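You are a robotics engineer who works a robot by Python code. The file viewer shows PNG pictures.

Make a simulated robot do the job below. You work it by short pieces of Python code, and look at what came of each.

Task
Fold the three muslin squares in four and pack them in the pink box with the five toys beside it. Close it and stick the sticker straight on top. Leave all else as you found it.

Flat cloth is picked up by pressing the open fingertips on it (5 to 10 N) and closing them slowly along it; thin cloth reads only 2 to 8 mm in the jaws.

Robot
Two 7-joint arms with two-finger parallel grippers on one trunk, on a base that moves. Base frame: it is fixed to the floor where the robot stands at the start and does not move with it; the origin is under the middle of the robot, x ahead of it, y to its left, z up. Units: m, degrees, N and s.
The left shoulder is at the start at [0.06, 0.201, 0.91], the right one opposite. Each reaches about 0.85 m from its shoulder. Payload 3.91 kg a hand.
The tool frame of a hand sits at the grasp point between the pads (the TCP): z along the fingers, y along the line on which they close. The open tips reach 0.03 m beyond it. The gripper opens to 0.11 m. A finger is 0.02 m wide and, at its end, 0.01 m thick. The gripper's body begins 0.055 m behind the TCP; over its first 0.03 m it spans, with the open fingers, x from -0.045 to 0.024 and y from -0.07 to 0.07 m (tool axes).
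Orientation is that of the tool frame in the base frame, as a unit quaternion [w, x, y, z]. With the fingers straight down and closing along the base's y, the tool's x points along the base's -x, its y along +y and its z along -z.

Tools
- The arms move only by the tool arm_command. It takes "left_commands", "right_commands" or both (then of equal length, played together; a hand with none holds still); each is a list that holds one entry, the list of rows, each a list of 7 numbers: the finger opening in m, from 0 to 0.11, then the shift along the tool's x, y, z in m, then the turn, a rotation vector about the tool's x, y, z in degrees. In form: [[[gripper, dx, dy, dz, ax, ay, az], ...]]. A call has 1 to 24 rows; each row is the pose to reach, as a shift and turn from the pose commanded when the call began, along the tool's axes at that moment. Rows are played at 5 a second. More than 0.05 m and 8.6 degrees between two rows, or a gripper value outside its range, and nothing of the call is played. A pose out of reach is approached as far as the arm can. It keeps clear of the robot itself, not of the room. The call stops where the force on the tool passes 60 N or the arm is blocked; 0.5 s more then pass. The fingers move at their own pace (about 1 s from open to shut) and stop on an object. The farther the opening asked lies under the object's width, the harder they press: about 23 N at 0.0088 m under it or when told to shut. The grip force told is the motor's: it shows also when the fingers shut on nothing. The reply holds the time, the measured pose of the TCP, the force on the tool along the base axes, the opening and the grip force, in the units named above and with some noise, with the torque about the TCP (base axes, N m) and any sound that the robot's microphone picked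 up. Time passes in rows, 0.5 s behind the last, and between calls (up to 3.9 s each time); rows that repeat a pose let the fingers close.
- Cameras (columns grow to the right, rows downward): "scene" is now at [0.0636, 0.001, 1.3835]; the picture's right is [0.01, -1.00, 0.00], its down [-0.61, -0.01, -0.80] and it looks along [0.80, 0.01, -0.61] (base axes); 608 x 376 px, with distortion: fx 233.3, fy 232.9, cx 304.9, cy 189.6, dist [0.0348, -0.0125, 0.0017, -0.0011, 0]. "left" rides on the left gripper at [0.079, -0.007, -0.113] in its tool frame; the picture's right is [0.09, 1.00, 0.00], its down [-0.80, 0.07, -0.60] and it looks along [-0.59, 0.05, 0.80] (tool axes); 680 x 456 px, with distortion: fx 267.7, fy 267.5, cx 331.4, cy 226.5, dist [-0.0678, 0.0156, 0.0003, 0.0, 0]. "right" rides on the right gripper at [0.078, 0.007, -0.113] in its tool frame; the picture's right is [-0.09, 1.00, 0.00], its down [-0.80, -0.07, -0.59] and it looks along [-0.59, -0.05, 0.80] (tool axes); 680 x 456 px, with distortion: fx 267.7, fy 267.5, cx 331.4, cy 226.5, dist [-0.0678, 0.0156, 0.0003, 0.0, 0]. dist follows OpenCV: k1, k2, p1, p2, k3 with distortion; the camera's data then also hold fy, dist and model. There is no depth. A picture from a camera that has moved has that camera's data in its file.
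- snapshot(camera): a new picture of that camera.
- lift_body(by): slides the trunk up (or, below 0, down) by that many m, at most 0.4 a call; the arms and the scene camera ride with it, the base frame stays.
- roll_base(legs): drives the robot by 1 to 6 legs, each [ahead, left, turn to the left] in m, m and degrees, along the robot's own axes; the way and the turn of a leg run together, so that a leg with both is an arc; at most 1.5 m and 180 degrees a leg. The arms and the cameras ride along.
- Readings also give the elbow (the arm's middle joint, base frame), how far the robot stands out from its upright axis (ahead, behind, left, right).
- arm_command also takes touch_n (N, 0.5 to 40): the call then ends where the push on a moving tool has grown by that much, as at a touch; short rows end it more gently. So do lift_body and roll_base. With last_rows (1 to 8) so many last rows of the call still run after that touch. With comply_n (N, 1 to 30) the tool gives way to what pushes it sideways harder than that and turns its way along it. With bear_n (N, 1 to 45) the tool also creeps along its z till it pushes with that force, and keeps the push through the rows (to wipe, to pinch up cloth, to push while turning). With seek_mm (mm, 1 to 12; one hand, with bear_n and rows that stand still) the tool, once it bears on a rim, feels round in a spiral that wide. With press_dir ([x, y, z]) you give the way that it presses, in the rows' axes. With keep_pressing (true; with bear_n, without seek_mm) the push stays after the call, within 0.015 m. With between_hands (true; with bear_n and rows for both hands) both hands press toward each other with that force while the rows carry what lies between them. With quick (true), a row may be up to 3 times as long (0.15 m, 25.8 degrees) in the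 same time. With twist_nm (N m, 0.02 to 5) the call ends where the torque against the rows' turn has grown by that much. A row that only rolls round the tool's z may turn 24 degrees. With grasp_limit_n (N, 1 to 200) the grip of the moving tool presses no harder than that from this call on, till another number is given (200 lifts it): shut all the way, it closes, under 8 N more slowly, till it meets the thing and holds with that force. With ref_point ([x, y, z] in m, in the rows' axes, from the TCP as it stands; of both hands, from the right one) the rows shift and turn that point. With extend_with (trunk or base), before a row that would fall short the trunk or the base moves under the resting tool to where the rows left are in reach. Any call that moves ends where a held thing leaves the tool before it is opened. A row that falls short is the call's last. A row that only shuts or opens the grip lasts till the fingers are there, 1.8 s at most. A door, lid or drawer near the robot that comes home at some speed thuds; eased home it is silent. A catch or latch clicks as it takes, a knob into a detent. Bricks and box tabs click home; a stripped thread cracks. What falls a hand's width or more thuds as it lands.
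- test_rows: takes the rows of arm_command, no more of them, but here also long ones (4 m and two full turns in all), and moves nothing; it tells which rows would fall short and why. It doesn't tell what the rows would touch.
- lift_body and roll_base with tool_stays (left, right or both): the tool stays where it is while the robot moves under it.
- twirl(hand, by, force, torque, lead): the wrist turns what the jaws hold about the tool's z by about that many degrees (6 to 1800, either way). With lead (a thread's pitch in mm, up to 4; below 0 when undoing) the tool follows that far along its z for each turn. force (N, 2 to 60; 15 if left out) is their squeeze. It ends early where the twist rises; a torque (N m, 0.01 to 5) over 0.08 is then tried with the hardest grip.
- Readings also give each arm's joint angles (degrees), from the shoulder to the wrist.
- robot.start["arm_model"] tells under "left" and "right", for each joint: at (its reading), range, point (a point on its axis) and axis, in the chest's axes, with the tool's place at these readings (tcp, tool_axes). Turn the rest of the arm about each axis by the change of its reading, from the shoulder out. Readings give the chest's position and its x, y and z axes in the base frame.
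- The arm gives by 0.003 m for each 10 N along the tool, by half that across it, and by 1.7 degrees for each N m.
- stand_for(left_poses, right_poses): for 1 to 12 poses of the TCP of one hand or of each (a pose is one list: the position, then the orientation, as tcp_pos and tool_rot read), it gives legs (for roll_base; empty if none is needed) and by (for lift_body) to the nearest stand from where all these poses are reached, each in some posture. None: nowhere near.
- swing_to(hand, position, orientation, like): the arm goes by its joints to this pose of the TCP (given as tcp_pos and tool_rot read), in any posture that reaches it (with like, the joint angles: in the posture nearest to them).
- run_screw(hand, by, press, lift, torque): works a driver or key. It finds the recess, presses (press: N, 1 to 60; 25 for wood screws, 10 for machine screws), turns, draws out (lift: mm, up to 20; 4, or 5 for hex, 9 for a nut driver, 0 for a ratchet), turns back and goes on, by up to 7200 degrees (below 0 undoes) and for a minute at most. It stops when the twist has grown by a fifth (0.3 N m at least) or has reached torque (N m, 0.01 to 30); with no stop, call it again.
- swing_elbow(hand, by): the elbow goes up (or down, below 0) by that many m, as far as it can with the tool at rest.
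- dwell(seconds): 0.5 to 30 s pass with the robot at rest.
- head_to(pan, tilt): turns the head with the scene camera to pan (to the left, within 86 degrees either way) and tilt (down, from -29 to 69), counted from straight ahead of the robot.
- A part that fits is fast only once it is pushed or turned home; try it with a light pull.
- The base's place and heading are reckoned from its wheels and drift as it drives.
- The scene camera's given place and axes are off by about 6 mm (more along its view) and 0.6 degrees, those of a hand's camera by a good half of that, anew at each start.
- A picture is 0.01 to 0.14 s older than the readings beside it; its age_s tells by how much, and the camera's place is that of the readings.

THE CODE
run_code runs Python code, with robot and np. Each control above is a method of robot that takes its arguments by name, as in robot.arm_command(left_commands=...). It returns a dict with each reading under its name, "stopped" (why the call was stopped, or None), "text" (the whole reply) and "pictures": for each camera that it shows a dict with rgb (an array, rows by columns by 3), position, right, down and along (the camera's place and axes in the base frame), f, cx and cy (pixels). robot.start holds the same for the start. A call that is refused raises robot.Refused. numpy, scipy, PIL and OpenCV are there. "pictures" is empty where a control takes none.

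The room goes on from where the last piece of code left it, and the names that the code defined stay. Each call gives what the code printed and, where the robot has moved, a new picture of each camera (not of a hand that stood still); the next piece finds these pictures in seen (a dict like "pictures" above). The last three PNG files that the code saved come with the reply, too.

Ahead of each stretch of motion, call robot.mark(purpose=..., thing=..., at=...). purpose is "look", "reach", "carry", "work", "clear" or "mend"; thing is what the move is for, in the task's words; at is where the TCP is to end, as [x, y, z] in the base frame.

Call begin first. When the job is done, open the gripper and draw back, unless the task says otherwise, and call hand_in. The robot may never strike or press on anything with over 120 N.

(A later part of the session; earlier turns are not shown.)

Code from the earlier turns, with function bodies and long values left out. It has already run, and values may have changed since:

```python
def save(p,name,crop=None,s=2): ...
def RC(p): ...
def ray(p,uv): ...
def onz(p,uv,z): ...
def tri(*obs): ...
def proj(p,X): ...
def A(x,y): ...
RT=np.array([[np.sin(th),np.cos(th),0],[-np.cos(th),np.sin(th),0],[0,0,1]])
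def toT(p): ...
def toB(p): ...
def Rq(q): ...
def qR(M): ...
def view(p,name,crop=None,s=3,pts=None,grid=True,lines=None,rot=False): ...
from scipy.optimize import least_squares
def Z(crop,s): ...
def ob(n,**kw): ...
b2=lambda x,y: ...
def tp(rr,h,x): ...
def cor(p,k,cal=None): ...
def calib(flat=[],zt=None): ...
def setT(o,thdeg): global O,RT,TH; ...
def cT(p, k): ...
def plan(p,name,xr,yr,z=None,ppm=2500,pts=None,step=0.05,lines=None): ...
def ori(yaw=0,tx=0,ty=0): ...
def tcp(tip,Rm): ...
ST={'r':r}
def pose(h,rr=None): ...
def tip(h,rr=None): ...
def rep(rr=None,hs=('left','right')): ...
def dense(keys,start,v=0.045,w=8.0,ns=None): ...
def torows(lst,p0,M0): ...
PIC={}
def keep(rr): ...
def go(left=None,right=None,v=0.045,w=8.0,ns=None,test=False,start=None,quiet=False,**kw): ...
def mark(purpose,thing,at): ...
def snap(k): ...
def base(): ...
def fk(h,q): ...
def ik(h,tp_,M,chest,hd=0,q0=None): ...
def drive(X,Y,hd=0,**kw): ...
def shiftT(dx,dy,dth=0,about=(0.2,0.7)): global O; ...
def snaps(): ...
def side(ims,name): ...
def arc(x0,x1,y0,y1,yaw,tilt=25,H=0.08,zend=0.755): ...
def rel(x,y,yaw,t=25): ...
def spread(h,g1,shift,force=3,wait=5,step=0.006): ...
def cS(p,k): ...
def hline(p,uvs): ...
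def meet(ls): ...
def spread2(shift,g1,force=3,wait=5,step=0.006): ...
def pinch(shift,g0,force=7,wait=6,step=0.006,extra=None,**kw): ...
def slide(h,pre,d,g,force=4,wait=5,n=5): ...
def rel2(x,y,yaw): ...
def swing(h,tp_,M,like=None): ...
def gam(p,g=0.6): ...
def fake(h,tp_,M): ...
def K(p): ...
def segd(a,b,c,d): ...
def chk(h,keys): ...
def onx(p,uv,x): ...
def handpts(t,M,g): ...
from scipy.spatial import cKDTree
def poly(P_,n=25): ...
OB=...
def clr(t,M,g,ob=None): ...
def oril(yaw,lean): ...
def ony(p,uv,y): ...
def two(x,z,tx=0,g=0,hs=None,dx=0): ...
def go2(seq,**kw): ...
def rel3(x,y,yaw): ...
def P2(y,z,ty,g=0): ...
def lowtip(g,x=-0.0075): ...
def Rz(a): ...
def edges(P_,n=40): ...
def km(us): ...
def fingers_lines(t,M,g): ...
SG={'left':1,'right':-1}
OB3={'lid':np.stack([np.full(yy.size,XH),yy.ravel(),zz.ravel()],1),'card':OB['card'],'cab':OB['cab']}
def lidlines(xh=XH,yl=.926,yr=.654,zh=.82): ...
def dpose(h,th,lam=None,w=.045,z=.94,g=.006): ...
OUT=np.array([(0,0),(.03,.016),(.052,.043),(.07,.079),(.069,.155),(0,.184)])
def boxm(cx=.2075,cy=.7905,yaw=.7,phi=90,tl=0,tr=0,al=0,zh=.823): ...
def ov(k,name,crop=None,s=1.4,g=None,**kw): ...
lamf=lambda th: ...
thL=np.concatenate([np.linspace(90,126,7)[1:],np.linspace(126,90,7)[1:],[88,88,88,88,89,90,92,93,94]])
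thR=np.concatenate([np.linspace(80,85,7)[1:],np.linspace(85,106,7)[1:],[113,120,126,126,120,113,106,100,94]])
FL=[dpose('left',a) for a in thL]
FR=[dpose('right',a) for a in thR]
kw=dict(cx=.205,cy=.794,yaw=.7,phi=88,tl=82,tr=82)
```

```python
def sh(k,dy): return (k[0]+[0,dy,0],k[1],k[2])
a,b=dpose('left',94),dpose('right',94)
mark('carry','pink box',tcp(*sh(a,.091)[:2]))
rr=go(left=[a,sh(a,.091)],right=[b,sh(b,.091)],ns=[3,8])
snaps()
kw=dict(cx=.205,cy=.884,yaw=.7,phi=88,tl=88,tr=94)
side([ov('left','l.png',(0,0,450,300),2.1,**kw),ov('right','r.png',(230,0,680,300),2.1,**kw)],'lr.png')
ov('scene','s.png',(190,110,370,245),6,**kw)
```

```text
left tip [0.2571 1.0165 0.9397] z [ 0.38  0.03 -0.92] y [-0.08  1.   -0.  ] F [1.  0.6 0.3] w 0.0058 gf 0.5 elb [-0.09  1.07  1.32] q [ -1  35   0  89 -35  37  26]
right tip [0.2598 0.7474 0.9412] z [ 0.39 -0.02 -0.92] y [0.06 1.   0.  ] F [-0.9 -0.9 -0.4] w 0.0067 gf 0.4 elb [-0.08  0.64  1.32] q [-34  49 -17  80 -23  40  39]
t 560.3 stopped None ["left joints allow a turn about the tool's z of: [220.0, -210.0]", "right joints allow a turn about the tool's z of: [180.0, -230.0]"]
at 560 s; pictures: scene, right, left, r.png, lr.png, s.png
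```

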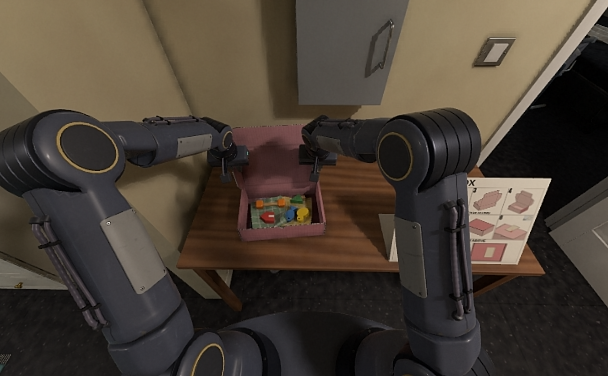

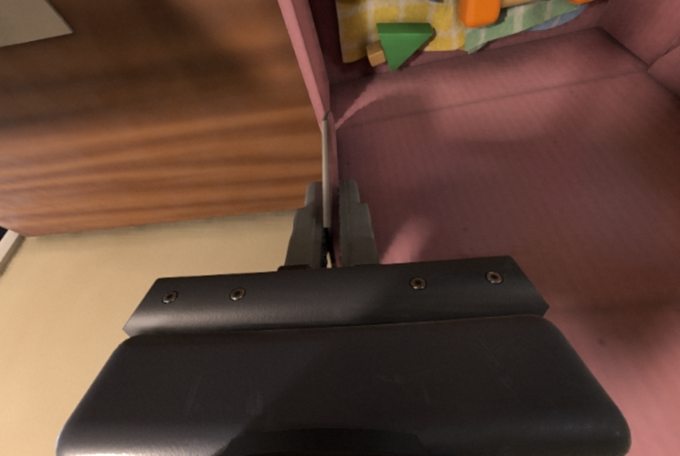

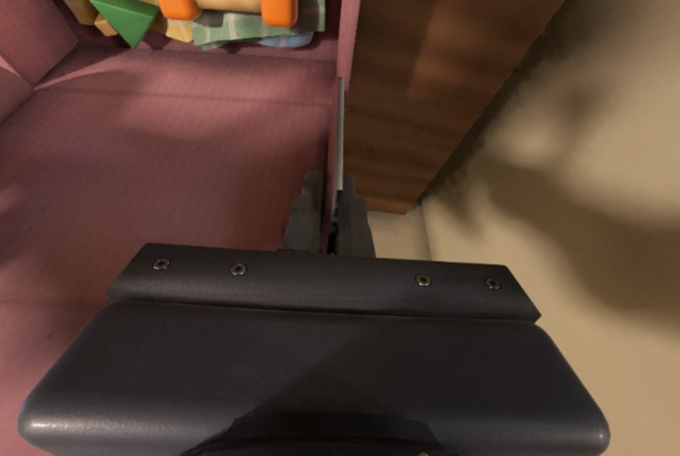

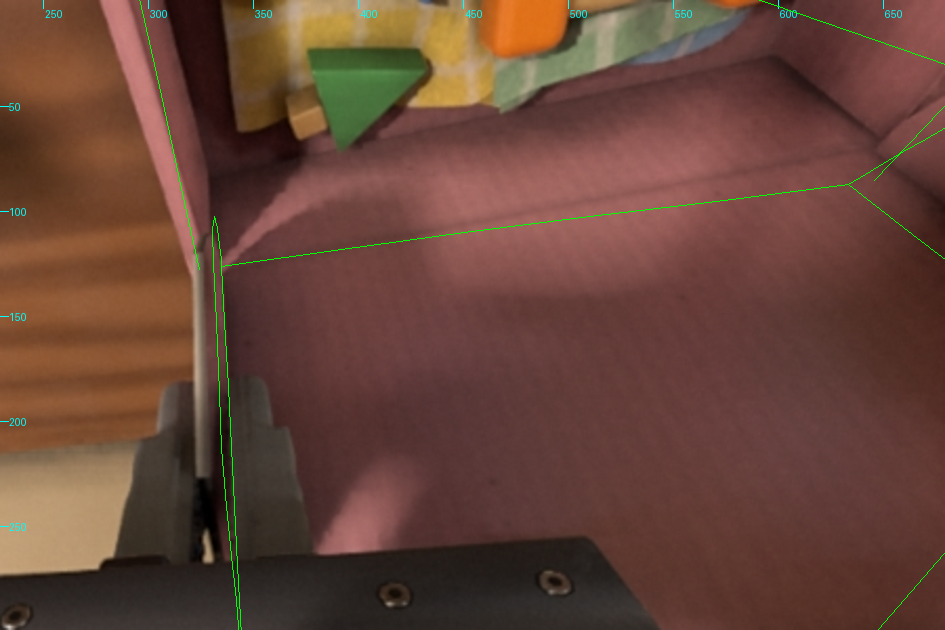

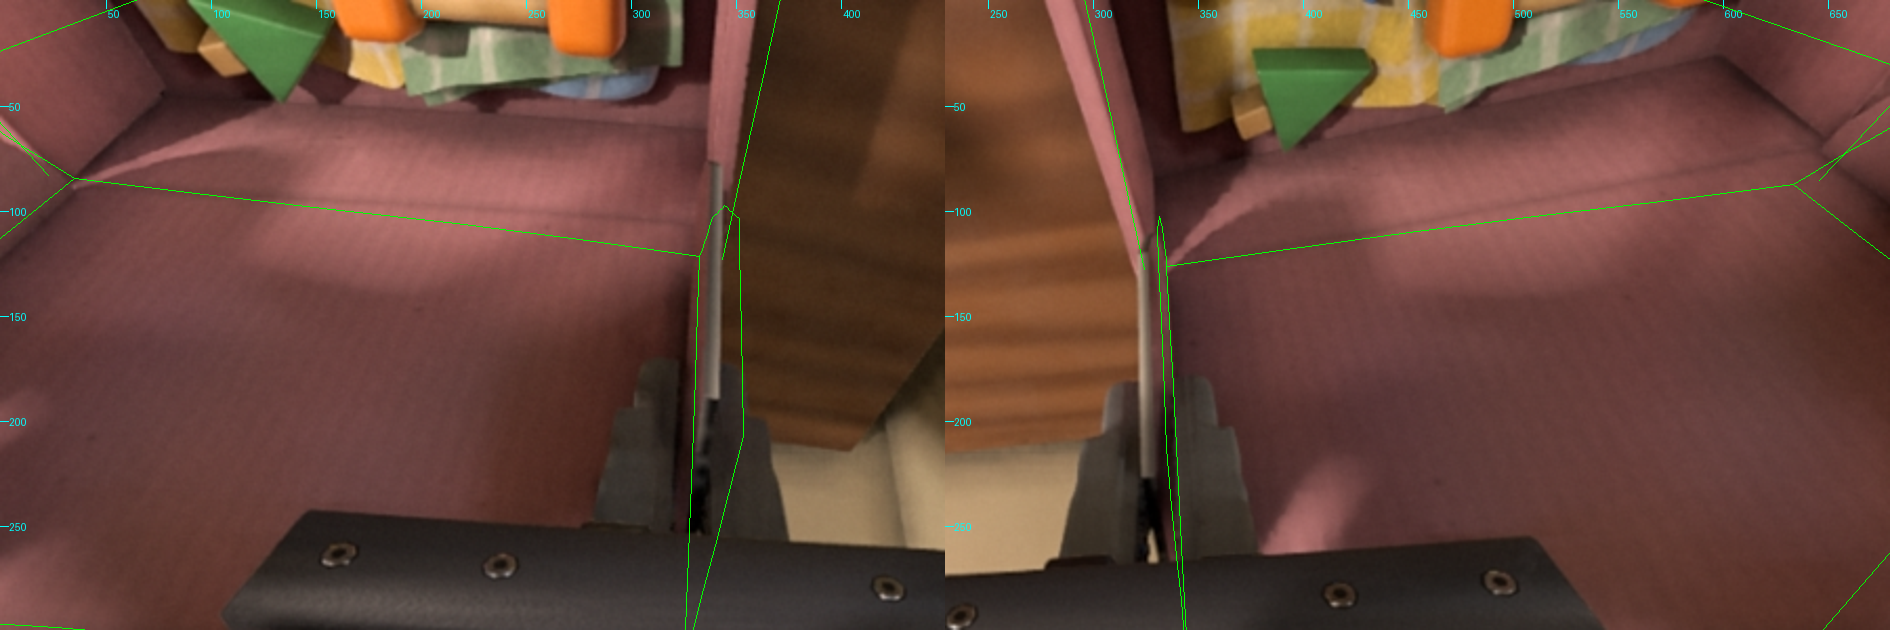

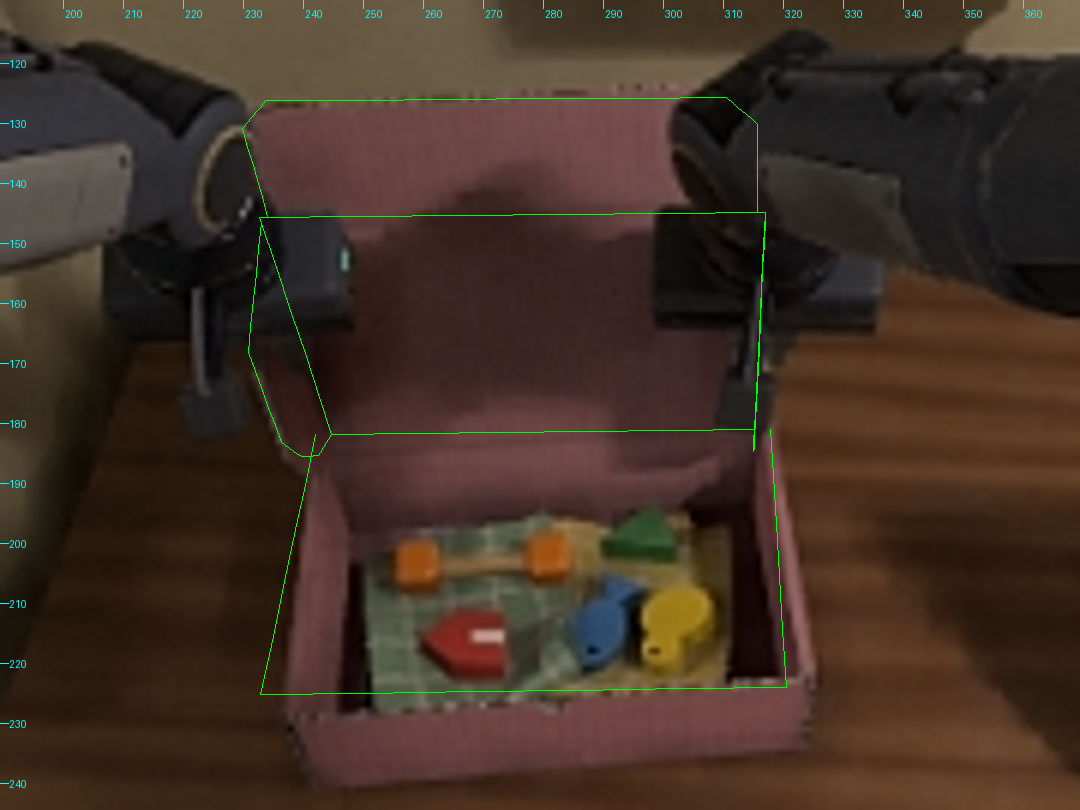

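```python
L_,R_,S_=PIC['left'],PIC['right'],PIC['scene']
BX=dict(cx=.2,cy=.876,yaw=4.5,zh=.823)
def b2T(p,B=None):
    B=B or BX; return np.asarray(p,float)@Rz(B['yaw']).T+[B['cx'],B['cy'],0]
def fitbox(obs,x0=None,fz=True):
    def f(x):
        B=dict(cx=x[0],cy=x[1],yaw=x[2]); r=[]
        for p,uv,loc,wt in obs: r+=list(wt*(proj(p,b2T([[loc[0],loc[1],x[3]+loc[2]]],B))[0]-uv))
        return np.array(r+[(x[3]-.823)*1000*(1 if fz else .1)])
    s=least_squares(f,x0 or [BX['cx'],BX['cy'],BX['yaw'],BX['zh']]); print(s.x.round(4),s.fun.round(1)); return dict(zip(('cx','cy','yaw','zh'),map(float,s.x)))
BX=fitbox([(S_,(237,228),(-.097,.148,0),1.5),(S_,(325.5,221.7),(-.097,-.148,0),1.5),(L_,(34,89),(.096,-.138,0),.4),(L_,(330,106),(.096,.138,0),1),(R_,(335,126),(.096,-.138,0),1),(R_,(647,69),(.096,.138,0),.4)])
kw=dict(**BX,phi=88,tl=89,tr=93)
side([ov('left','l.png',(0,0,450,300),2.1,**kw),ov('right','r.png',(230,0,680,300),2.1,**kw)],'lr.png')
ov('scene','s.png',(190,110,370,245),6,**kw)
```

```text
[0.1995 0.8748 4.5263 0.8226] [-0.   2.  -0.7  1.9 -0.1 -1.1  2.6  0.4 -2.5  2.5 -0.6  0.1 -0.4]
at 560 s; pictures: r.png, lr.png, s.png
```

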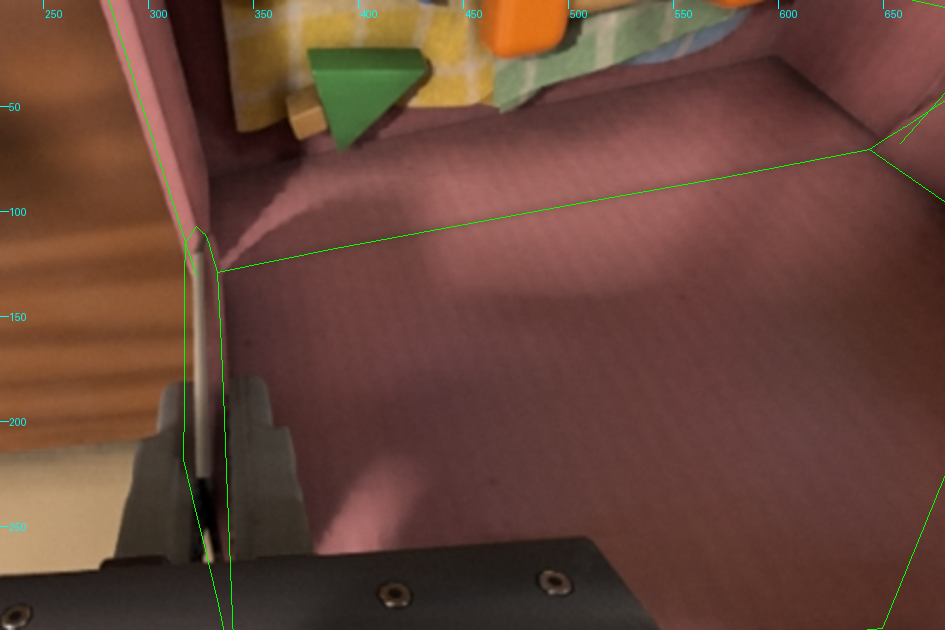

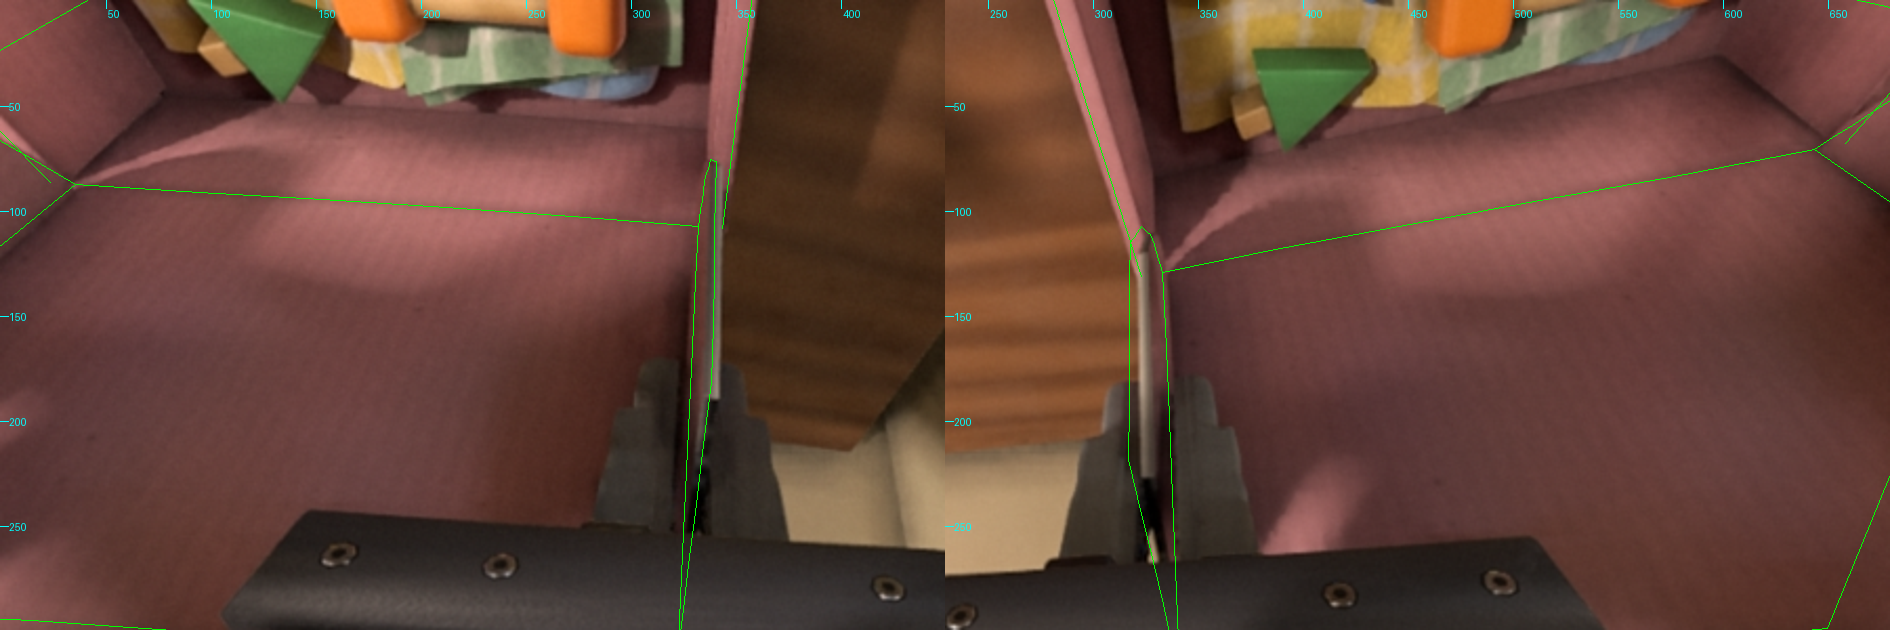

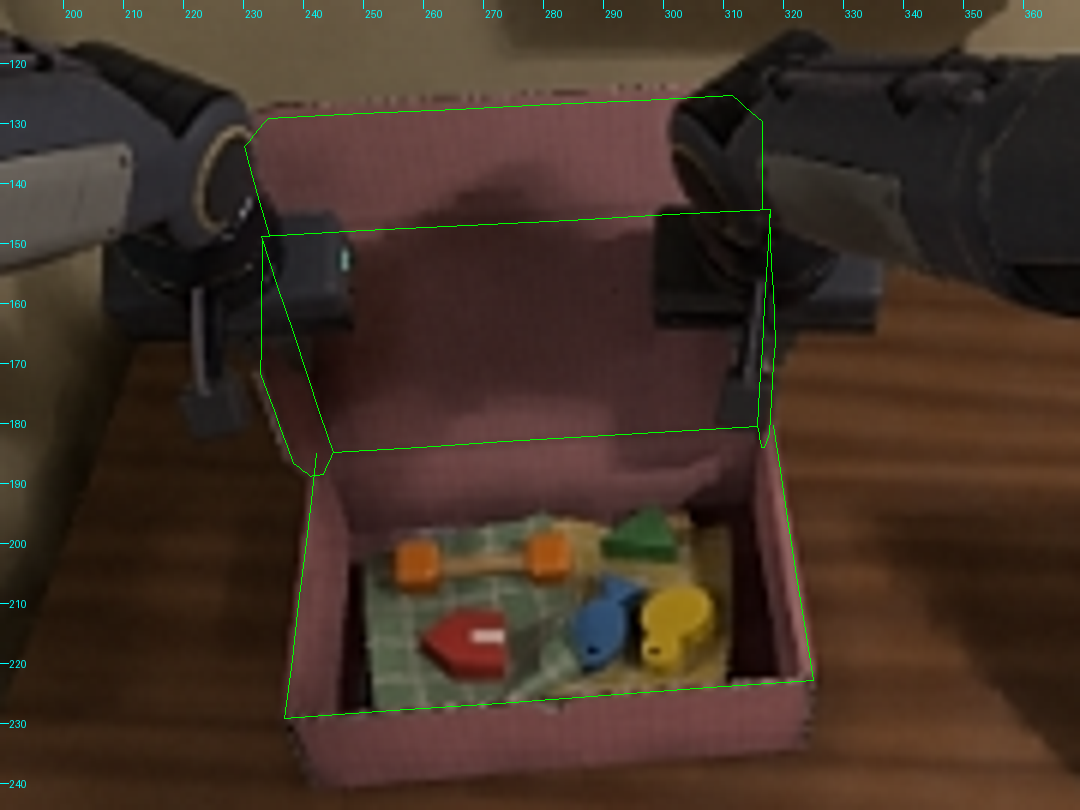

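```python
BX['cy']=.8755
def lidframe(phi,B=None):
    B=B or BX; p=np.radians(phi); Rw=Rz(B['yaw'])
    return b2T([.096,0,B['zh']],B),Rw@[-np.cos(p),0,np.sin(p)],Rw@[-np.sin(p),0,-np.cos(p)],Rw@[0,1.,0]
def opose(h,phi,th=100,du=0,dz=0,w=.028,s=.142,lam=35,g=0.0):
    sg=SG[h]; H,es,en,ey=lidframe(phi); a=np.radians(th)
    C=H+es*s+en*w*np.sin(a)+ey*sg*(.1368+.0013+w*np.cos(a)+du)+[0,0,dz]
    M=oril(-90*sg+BX['yaw'],lam)
    return (C-sg*.011*M[:,1]+.01*M[:,0],M,g)
def boxcloud(**kw):
    Ls=boxm(**{**BX,**kw}); out={}
    def fill(l):
        c=l.mean(0); d=np.vstack([np.linspace(a,b,4) for a,b in zip(l,np.roll(l,-1,0))])
        return np.vstack([c+(d-c)*k for k in np.linspace(0,1,30)])
    out['dust']=np.vstack([fill(Ls[0]),fill(Ls[1])]); out['lid']=np.vstack([fill(Ls[2]),fill(Ls[3])])
    r=np.vstack([np.linspace(a,b,10) for a,b in zip(Ls[4],np.roll(Ls[4],-1,0))]); out['wall']=np.vstack([r-[0,0,k] for k in np.linspace(0,.08,12)])
    out['card']=OB['card']; out['cab']=OB['cab']; return out
KK={}
for h in SG:
    sg=SG[h]; t0=tip(h); M0=pose(h)[1]
    k1=(t0-M0[:,2]*.066,M0,.024)
    p3=opose(h,89,du=.055,dz=.02); p4=opose(h,89,du=.038)
    k2=(np.array([k1[0][0]+.006,k1[0][1]+sg*.05,1.008]),oril(-42*sg+4,30),.008)
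    KK[h]=[k1,k2,p3,p4]
    ob=boxcloud(phi=89,tl=68,tr=68)
    D=dense({h:KK[h]},{h:(*pose(h),.006)},.03,8,None)[h]
    for a in D[2:]:
        t=a[0]+.03*a[1][:,2]; P_=handpts(t,a[1],a[2]); print(h,t.round(3),clr(t,a[1],a[2],ob)[0],'Ymax',P_[:,1].max().round(3))
    for phi in(89,60,40,20):
        k=opose(h,phi); print(phi,clr(*k,boxcloud(phi=phi,tl=100,tr=100))[0],handpts(*k)[:,1].max().round(3))
    chk(h,KK[h]+[opose(h,p) for p in(89,60,40,20)])
```

```text
left [0.232 1.015 1.001] {'dust': 0.016, 'lid': 0.041, 'wall': 0.174, 'card': 0.44, 'cab': 0.261} Ymax 1.09
left [0.232 1.018 1.003] {'dust': 0.017, 'lid': 0.041, 'wall': 0.176, 'card': 0.453, 'cab': 0.271} Ymax 1.099
left [0.233 1.026 1.005] {'dust': 0.018, 'lid': 0.041, 'wall': 0.178, 'card': 0.467, 'cab': 0.283} Ymax 1.118
left [0.235 1.038 1.006] {'dust': 0.021, 'lid': 0.042, 'wall': 0.179, 'card': 0.48, 'cab': 0.298} Ymax 1.139
left [0.236 1.049 1.007] {'dust': 0.022, 'lid': 0.045, 'wall': 0.181, 'card': 0.494, 'cab': 0.313} Ymax 1.16
left [0.237 1.059 1.008] {'dust': 0.026, 'lid': 0.05, 'wall': 0.182, 'card': 0.508, 'cab': 0.326} Ymax 1.177
left [0.238 1.065 1.008] {'dust': 0.03, 'lid': 0.054, 'wall': 0.183, 'card': 0.518, 'cab': 0.332} Ymax 1.193
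left [0.238 1.068 1.007] {'dust': 0.032, 'lid': 0.056, 'wall': 0.183, 'card': 0.529, 'cab': 0.336} Ymax 1.213
left [0.238 1.07  1.004] {'dust': 0.032, 'lid': 0.058, 'wall': 0.182, 'card': 0.54, 'cab': 0.336} Ymax 1.23
left [0.238 1.072 1.   ] {'dust': 0.032, 'lid': 0.059, 'wall': 0.179, 'card': 0.551, 'cab': 0.337} Ymax 1.245
left [0.238 1.074 0.994] {'dust': 0.031, 'lid': 0.059, 'wall': 0.174, 'card': 0.562, 'cab': 0.335} Ymax 1.258
left [0.238 1.075 0.987] {'dust': 0.03, 'lid': 0.059, 'wall': 0.168, 'card': 0.565, 'cab': 0.328} Ymax 1.266
left [0.239 1.076 0.978] {'dust': 0.029, 'lid': 0.058, 'wall': 0.16, 'card': 0.567, 'cab': 0.32} Ymax 1.273
left [0.24  1.059 0.958] {'dust': 0.012, 'lid': 0.044, 'wall': 0.136, 'card': 0.552, 'cab': 0.305} Ymax 1.256
89 {'dust': 0.002, 'lid': 0.022, 'wall': 0.13, 'card': 0.515, 'cab': 0.272} 1.218
60 {'dust': 0.002, 'lid': 0.016, 'wall': 0.098, 'card': 0.505, 'cab': 0.312} 1.213
40 {'dust': 0.001, 'lid': 0.013, 'wall': 0.059, 'card': 0.502, 'cab': 0.34} 1.21
20 {'dust': 0.001, 'lid': 0.012, 'wall': 0.011, 'card': 0.501, 'cab': 0.363} 1.209
[0.232 1.015 1.001] [ -4.  27.   0.  91. -32.  44.  24.] err 0.0 elb [-0.13  1.08  1.35] card-forearm 0.549
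[0.238 1.065 1.008] [ 13.  26.   1.  84.   5.  47. -57.] err 0.0 elb [-0.14  1.12  1.33] card-forearm 0.668
[0.239 1.076 0.978] [  19.   45.    0.   57.   15.   82. -107.] err 0.0 elb [-0.06  1.14  1.26] card-forearm 0.709
[0.24  1.059 0.958] [  18.   45.    0.   60.   15.   77. -107.] err 0.0 elb [-0.06  1.13  1.26] card-forearm 0.696
[0.243 1.021 0.958] [  15.   45.    0.   63.   16.   74. -105.] err 0.0 elb [-0.06  1.12  1.27] card-forearm 0.668
[0.178 1.016 0.926] [  17.   37.   -0.   83.   17.   63. -111.] err 0.0 elb [-0.09  1.13  1.29] card-forearm 0.659
[0.147 1.013 0.887] [  20.   37.   -0.   92.   18.   55. -116.] err 0.0 elb [-0.09  1.14  1.29] card-forearm 0.652
[0.131 1.012 0.839] [  22.   41.   -0.   95.   20.   49. -122.] err 0.0 elb [-0.08  1.15  1.27] card-forearm 0.648
right [0.234 0.749 1.002] {'dust': 0.027, 'lid': 0.051, 'wall': 0.176, 'card': 0.19, 'cab': 0.227} Ymax 0.829
right [0.235 0.746 1.004] {'dust': 0.027, 'lid': 0.06, 'wall': 0.177, 'card': 0.182, 'cab': 0.228} Ymax 0.82
right [0.235 0.74  1.005] {'dust': 0.027, 'lid': 0.06, 'wall': 0.178, 'card': 0.171, 'cab': 0.221} Ymax 0.812
right [0.236 0.732 1.006] {'dust': 0.027, 'lid': 0.06, 'wall': 0.179, 'card': 0.157, 'cab': 0.213} Ymax 0.799
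right [0.237 0.722 1.007] {'dust': 0.028, 'lid': 0.062, 'wall': 0.18, 'card': 0.145, 'cab': 0.206} Ymax 0.785
right [0.238 0.712 1.008] {'dust': 0.031, 'lid': 0.065, 'wall': 0.181, 'card': 0.133, 'cab': 0.199} Ymax 0.77
right [0.239 0.704 1.008] {'dust': 0.033, 'lid': 0.068, 'wall': 0.181, 'card': 0.111, 'cab': 0.192} Ymax 0.757
right [0.24  0.699 1.008] {'dust': 0.034, 'lid': 0.069, 'wall': 0.182, 'card': 0.093, 'cab': 0.186} Ymax 0.745
right [0.243 0.696 1.007] {'dust': 0.035, 'lid': 0.068, 'wall': 0.183, 'card': 0.08, 'cab': 0.178} Ymax 0.734
right [0.248 0.693 1.006] {'dust': 0.034, 'lid': 0.066, 'wall': 0.182, 'card': 0.075, 'cab': 0.168} Ymax 0.722
right [0.253 0.69  1.002] {'dust': 0.033, 'lid': 0.064, 'wall': 0.18, 'card': 0.072, 'cab': 0.158} Ymax 0.71
right [0.259 0.687 0.998] {'dust': 0.031, 'lid': 0.062, 'wall': 0.177, 'card': 0.066, 'cab': 0.148} Ymax 0.699
right [0.265 0.686 0.993] {'dust': 0.03, 'lid': 0.06, 'wall': 0.173, 'card': 0.069, 'cab': 0.138} Ymax 0.696
right [0.268 0.684 0.986] {'dust': 0.029, 'lid': 0.059, 'wall': 0.167, 'card': 0.079, 'cab': 0.131} Ymax 0.693
right [0.27  0.684 0.978] {'dust': 0.029, 'lid': 0.058, 'wall': 0.16, 'card': 0.094, 'cab': 0.12} Ymax 0.693
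right [0.268 0.701 0.958] {'dust': 0.012, 'lid': 0.044, 'wall': 0.136, 'card': 0.095, 'cab': 0.122} Ymax 0.71
89 {'dust': 0.002, 'lid': 0.022, 'wall': 0.13, 'card': 0.108, 'cab': 0.125} 0.748
60 {'dust': 0.002, 'lid': 0.016, 'wall': 0.098, 'card': 0.057, 'cab': 0.191} 0.743
40 {'dust': 0.001, 'lid': 0.013, 'wall': 0.059, 'card': 0.052, 'cab': 0.226} 0.74
20 {'dust': 0.001, 'lid': 0.012, 'wall': 0.011, 'card': 0.045, 'cab': 0.25} 0.739
[0.234 0.749 1.002] [-27.  41.  -1.  82. -37.  51.  48.] err 0.0 elb [-0.09  0.59  1.34] card-forearm 0.326
[0.24  0.699 1.008] [-10.  33.   1.  86.  -3.  40. -37.] err 0.0 elb [-0.11  0.51  1.34] card-forearm 0.23
[0.27  0.684 0.978] [ -1.  53.   1.  53.  15.  76. -97.] err 0.0 elb [-0.02  0.51  1.25] card-forearm 0.188
[0.268 0.701 0.958] [ -2.  55.   0.  55.  16.  73. -97.] err 0.0 elb [-0.01  0.52  1.25] card-forearm 0.177
[0.265 0.739 0.958] [ -6.  56.   0.  56.  16.  70. -94.] err 0.0 elb [-0.01  0.54  1.25] card-forearm 0.19
[0.201 0.734 0.926] [  -5.   48.    0.   78.   18.   57. -100.] err 0.0 elb [-0.04  0.52  1.28] card-forearm 0.153
[0.169 0.731 0.887] [  -3.   47.    0.   87.   20.   49. -105.] err 0.0 elb [-0.04  0.51  1.28] card-forearm 0.119
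[0.153 0.73  0.839] [  -1.   51.    0.   91.   22.   43. -111.] err 0.0 elb [-0.03  0.51  1.26] card-forearm 0.097
at 560 s; pictures: none, as the robot has not moved
```

```python
KK={}
for h in SG:
    sg=SG[h]; t0=tip(h); M0=pose(h)[1]
    k1=(t0-M0[:,2]*.062,M0,.024)
    p3=opose(h,89,du=.043,dz=.028,lam=20); p4=opose(h,89,du=.034,lam=23); p5=opose(h,89)
    k2=(np.array([(k1[0][0]+p3[0][0])/2,k1[0][1]+sg*.03,1.006]),oril(-42*sg+4,21),.008)
    KK[h]=[k1,k2,p3,p4,p5]
    ob=boxcloud(phi=89,tl=66,tr=66)
    D=dense({h:KK[h]},{h:(*pose(h),.006)},.03,8,None)[h]
    print(h,[(clr(a[0]+.03*a[1][:,2],a[1],a[2],ob)[0]['dust'],clr(a[0]+.03*a[1][:,2],a[1],a[2],ob)[0]['lid']) for a in D[2:]],max(handpts(a[0]+.03*a[1][:,2],a[1],a[2])[:,1].max() for a in D).round(3))
D=go(left=KK['left'],right=KK['right'],v=[.025,.03,.03,.02,.01],test=True)
```

```text
left [(0.012, 0.039), (0.014, 0.04), (0.015, 0.039), (0.016, 0.038), (0.018, 0.039), (0.02, 0.041), (0.02, 0.042), (0.021, 0.043), (0.021, 0.044), (0.021, 0.046), (0.021, 0.047), (0.02, 0.048), (0.019, 0.044), (0.013, 0.041), (0.007, 0.037), (0.001, 0.033), (0.0, 0.022)] 1.218
right [(0.024, 0.049), (0.024, 0.056), (0.023, 0.056), (0.023, 0.053), (0.022, 0.05), (0.022, 0.048), (0.022, 0.047), (0.022, 0.046), (0.022, 0.045), (0.022, 0.045), (0.021, 0.046), (0.021, 0.047), (0.021, 0.047), (0.02, 0.048), (0.019, 0.044), (0.013, 0.041), (0.007, 0.037), (0.001, 0.033), (0.0, 0.022)] 0.829
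22 rows: every row is in reach
at 560 s; pictures: scene
```

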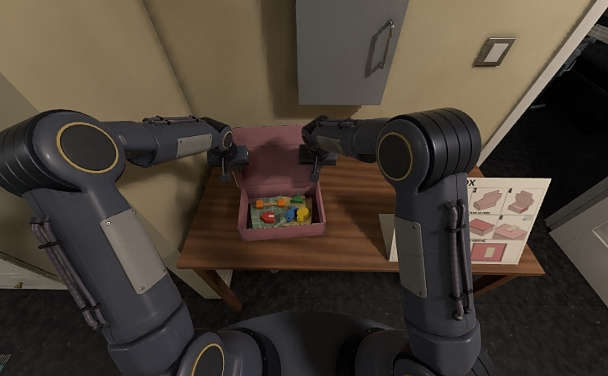

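```python
mark('reach','outer faces of the dust flaps',tcp(*KK['left'][4][:2]))
rr=go(left=KK['left'][:3],right=KK['right'][:3],v=[.02,.03,.03],ns=[4,0,0])
snaps()
kw=dict(**BX,phi=89,tl=68,tr=68)
side([ov('left','l.png',(150,20,550,280),2.35,**kw),ov('right','r.png',(130,20,530,280),2.35,**kw)],'lr.png')
ov('scene','s.png',(190,110,370,245),6,**kw)
```

```text
left tip [0.2394 1.0646 0.9885] z [ 0.03 -0.34 -0.94] y [1.   0.08 0.  ] F [ 0.2 -0.2  0.1] w 0.0 gf 18.0 elb [-0.08  1.16  1.26] q [ 26  43  31  60 -21  79 -85]
right tip [0.2696 0.6949 0.9877] z [-0.03  0.34 -0.94] y [-1.   -0.08  0.  ] F [-0.5  0.7 -0.5] w 0.0 gf 17.9 elb [-0.02  0.51  1.25] q [  0  54  20  52 -16  78 -78]
t 564.4 stopped None ["left joints allow a turn about the tool's z of: [100.0, -280.0]", "right joints allow a turn about the tool's z of: [270.0, -100.0]"]
at 564 s; pictures: scene, right, left, r.png, lr.png, s.png
```

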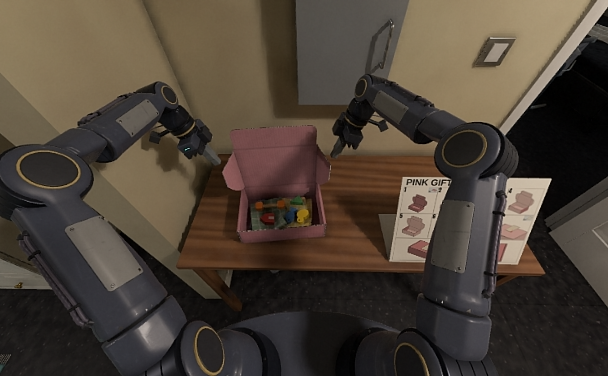

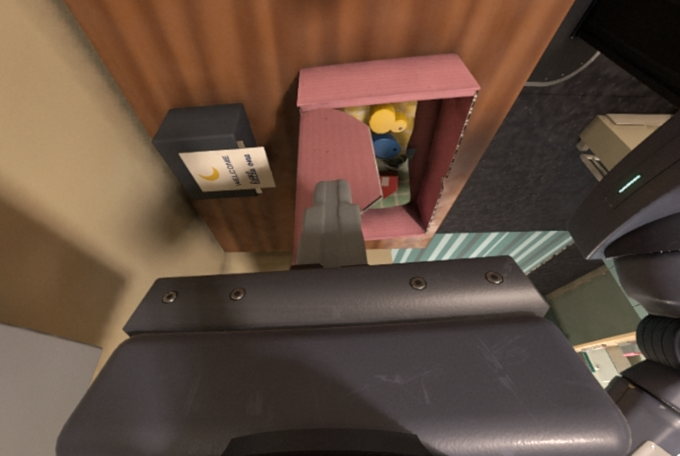

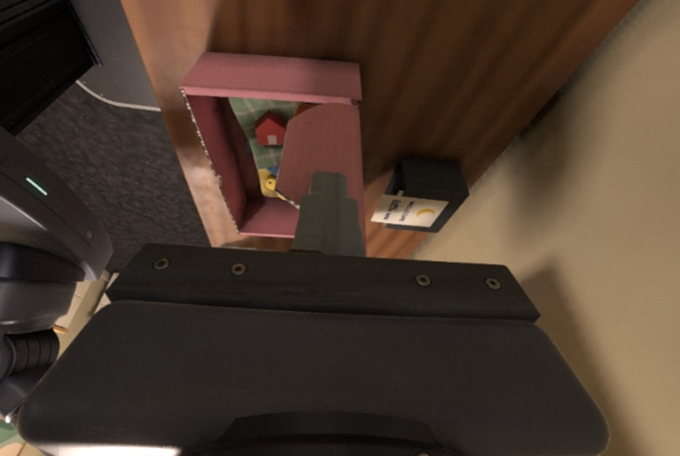

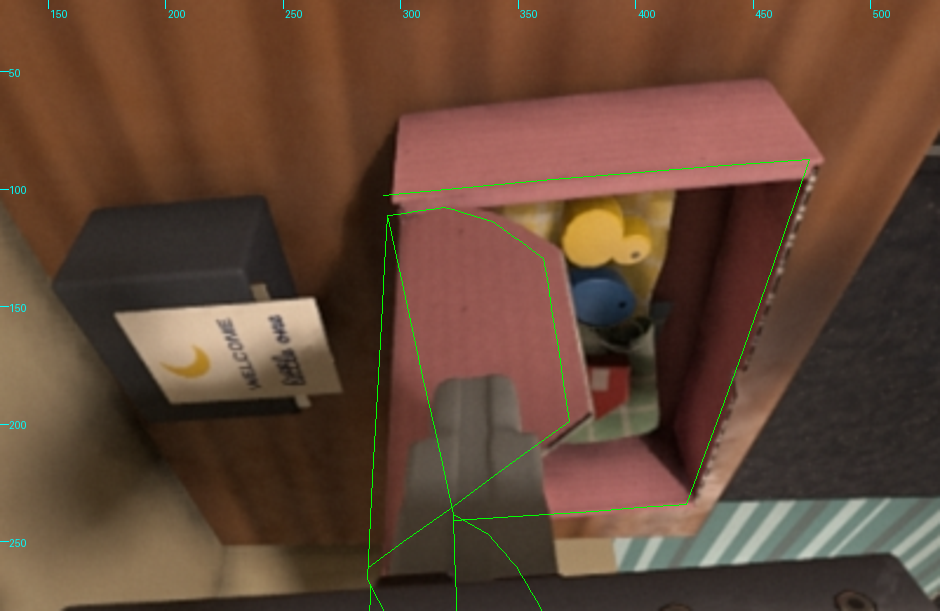

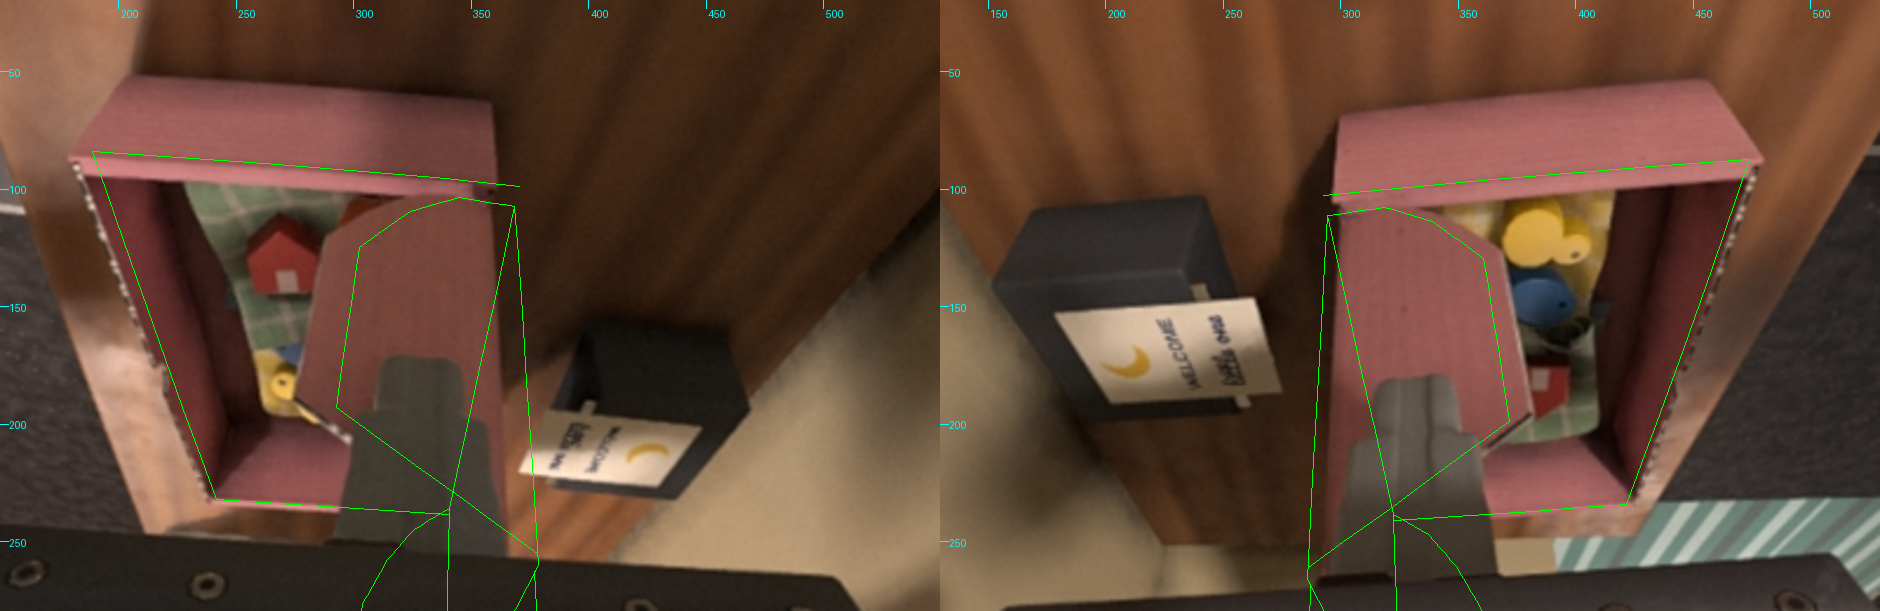

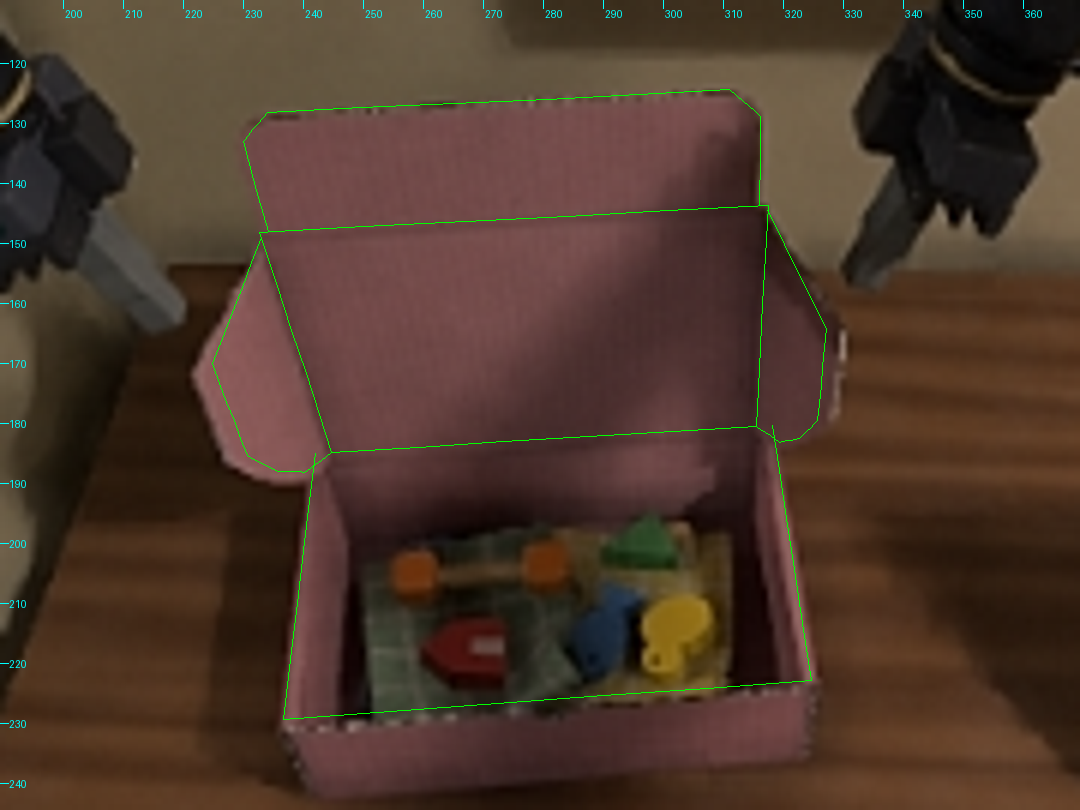

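```python
L_,R_,S_=PIC['left'],PIC['right'],PIC['scene']
BX=fitbox([(S_,(236.5,230.3),(-.097,.148,0),1),(S_,(325.5,224),(-.097,-.148,0),1),(L_,(179,87),(-.097,.148,0),1),(L_,(361,99),(.097,.148,0),1),(L_,(237,235),(-.097,-.148,0),1),(R_,(480,87.5),(-.097,-.148,0),1),(R_,(297,105),(.097,-.148,0),1),(R_,(425.5,237),(-.097,.148,0),1)])
kw=dict(**BX,phi=90,tl=62,tr=62)
side([ov('left','l.png',(150,20,450,280),3.1,**kw),ov('right','r.png',(230,20,530,280),3.1,**kw)],'lr.png')
ov('scene','s.png',(190,110,370,245),6,**kw)
print(tri((L_,(275,188)),(S_,(221.7,172))),tri((R_,(382,196)),(S_,(330.2,164.5))),tri((R_,(368,126)),(S_,(328.5,180))))
```

```text
[0.1921 0.8747 5.3114 0.8256] [ 0.2  1.1 -0.  -0.1  0.7 -0.6  1.1 -0.6  1.7 -1.3  0.7 -0.2  0.7 -0.2
  1.5 -2.2  2.6]
(array([0.2056, 1.0473, 0.9796]), [0.0002, 0.0002]) (array([0.2372, 0.7064, 0.9808]), [0.0004, 0.0004]) (array([0.2378, 0.7067, 0.9054]), [0.0011, 0.0011])
at 564 s; pictures: r.png, lr.png, s.png
```

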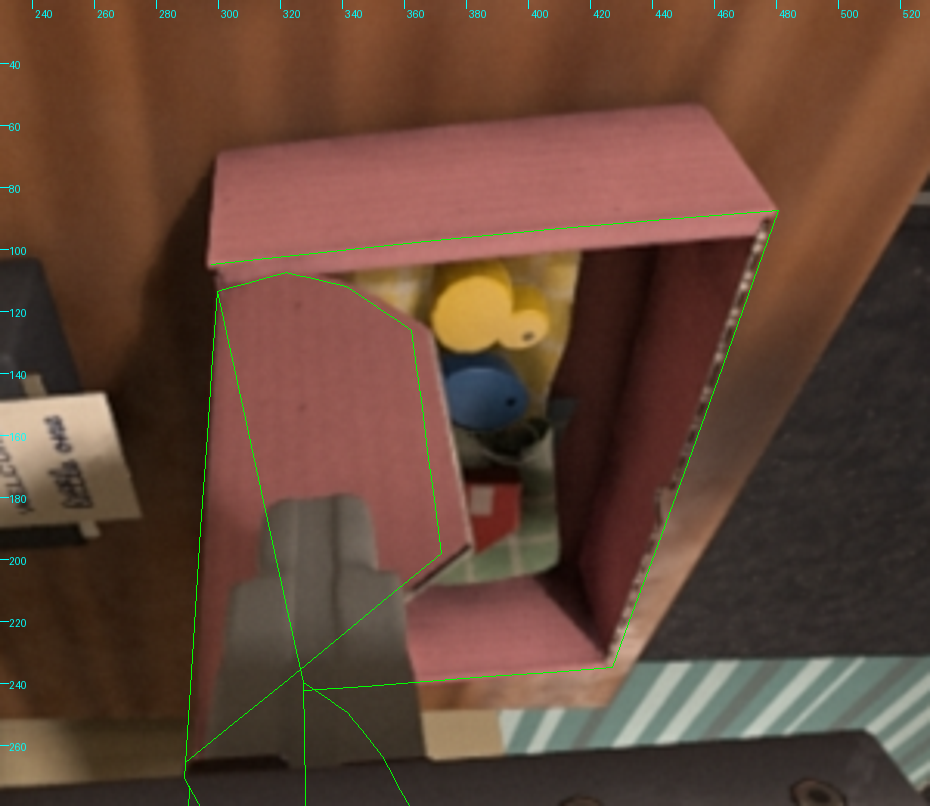

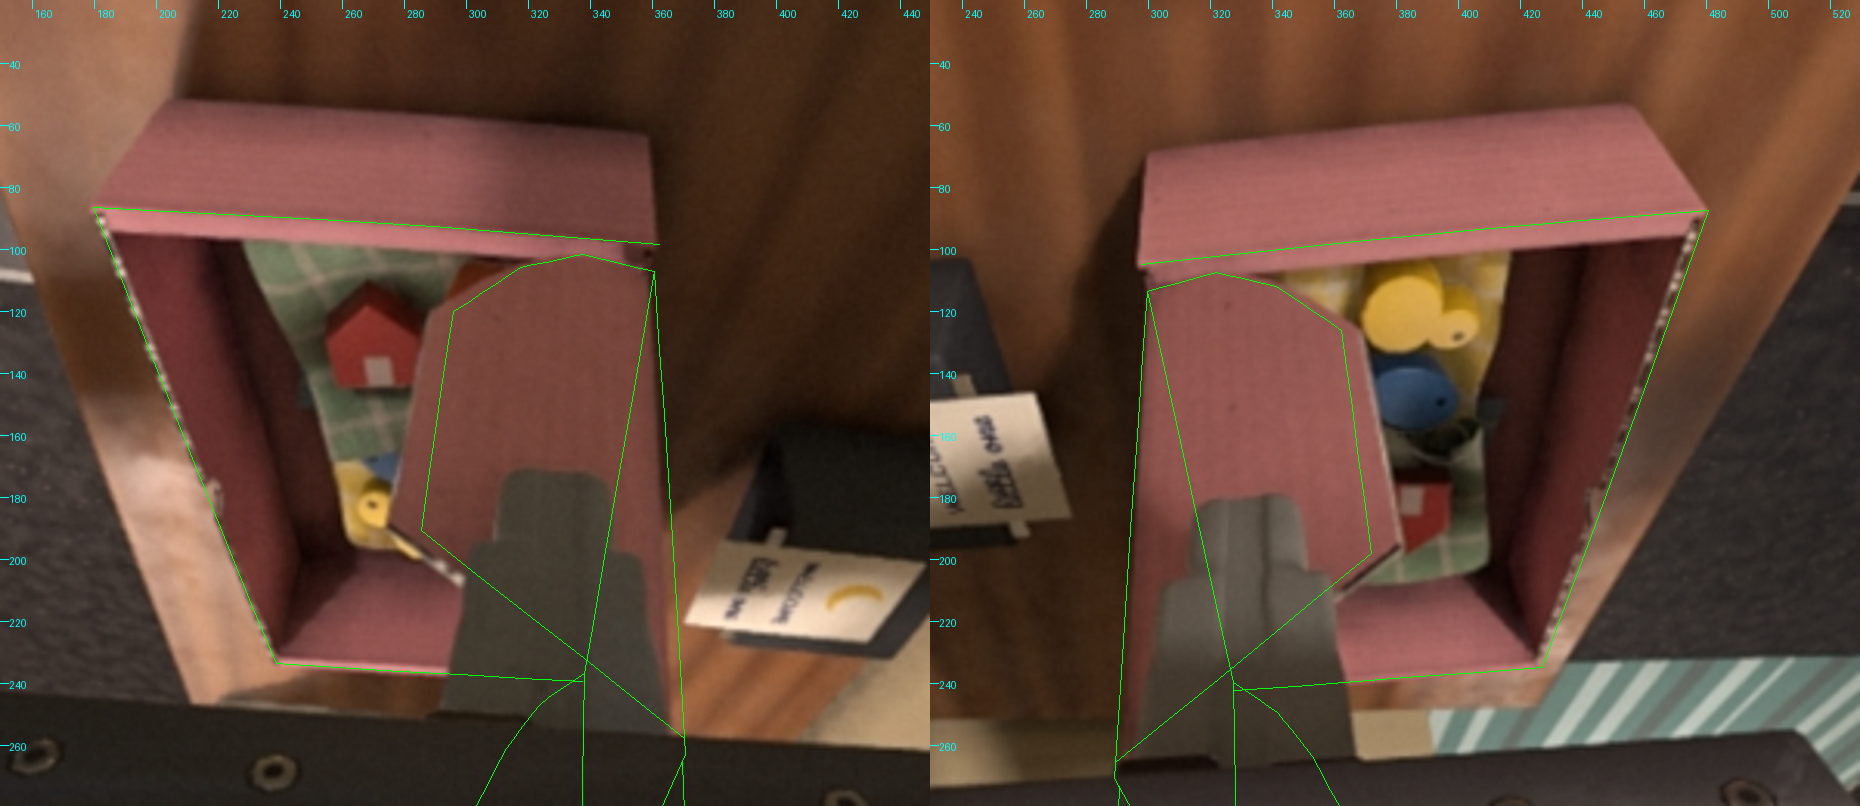

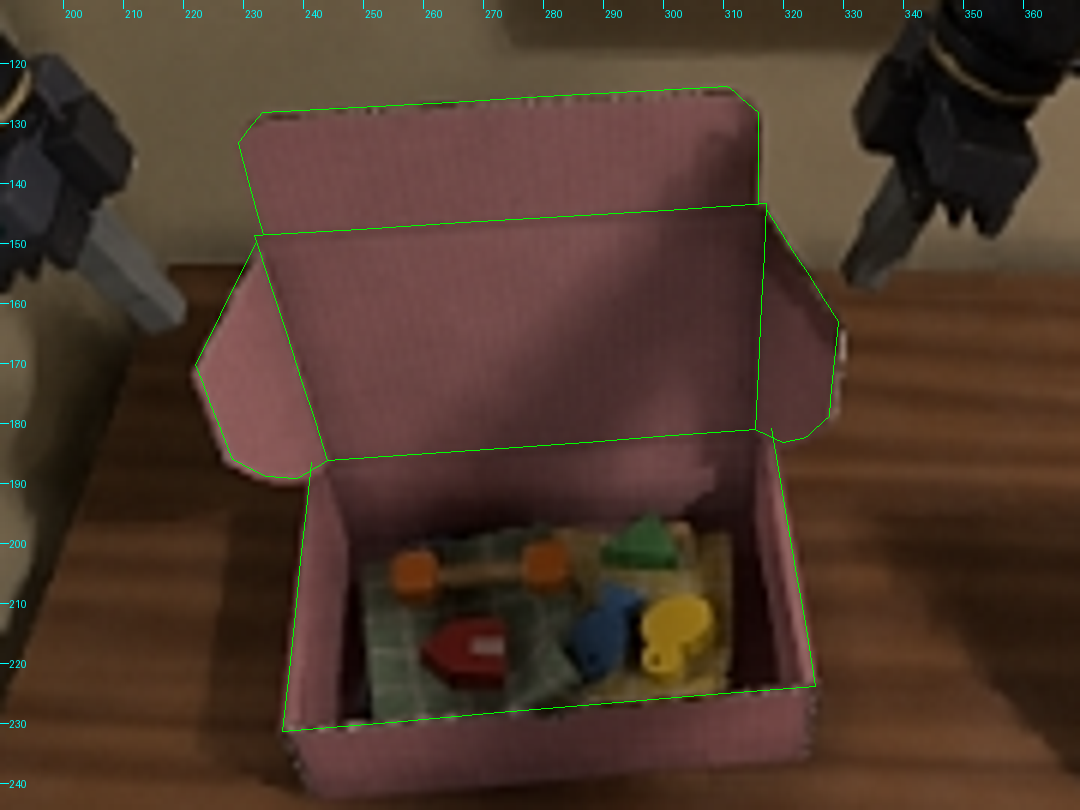

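```python
BX['zh']=.8245
OUT=np.array([(0,0),(.032,.016),(.055,.043),(.075,.079),(.075,.155),(0,.184)])
mark('work','dust flaps of the box lid',tcp(*opose('left',90)[:2]))
rr=go(**{h:[opose(h,90,du=.036,lam=23),opose(h,90)] for h in SG},v=[.015,.008])
snaps()
kw=dict(**BX,phi=90,tl=100,tr=100)
side([ov('left','l.png',(150,20,450,280),3.1,**kw),ov('right','r.png',(230,20,530,280),3.1,**kw)],'lr.png')
ov('scene','s.png',(190,110,370,245),6,**kw)
```

```text
left tip [0.2362 1.0215 0.9619] z [ 0.05 -0.57 -0.82] y [ 1.   0.1 -0. ] F [-0.2  1.   0.3] w 0.0 gf 18.0 elb [-0.08  1.19  1.23] q [ 33  47  36  66 -11  72 -88]
right tip [0.2626 0.7392 0.9617] z [-0.05  0.57 -0.82] y [-1.   -0.09 -0.  ] F [ 0.1 -1.4 -0.7] w 0.0 gf 18.8 elb [-0.01  0.49  1.22] q [  6  57  27  58  -8  70 -83]
t 566.1 stopped None ["left joints allow a turn about the tool's z of: [100.0, -290.0]", "right joints allow a turn about the tool's z of: [280.0, -100.0]"]
at 566 s; pictures: scene, right, left, r.png, lr.png, s.png
```

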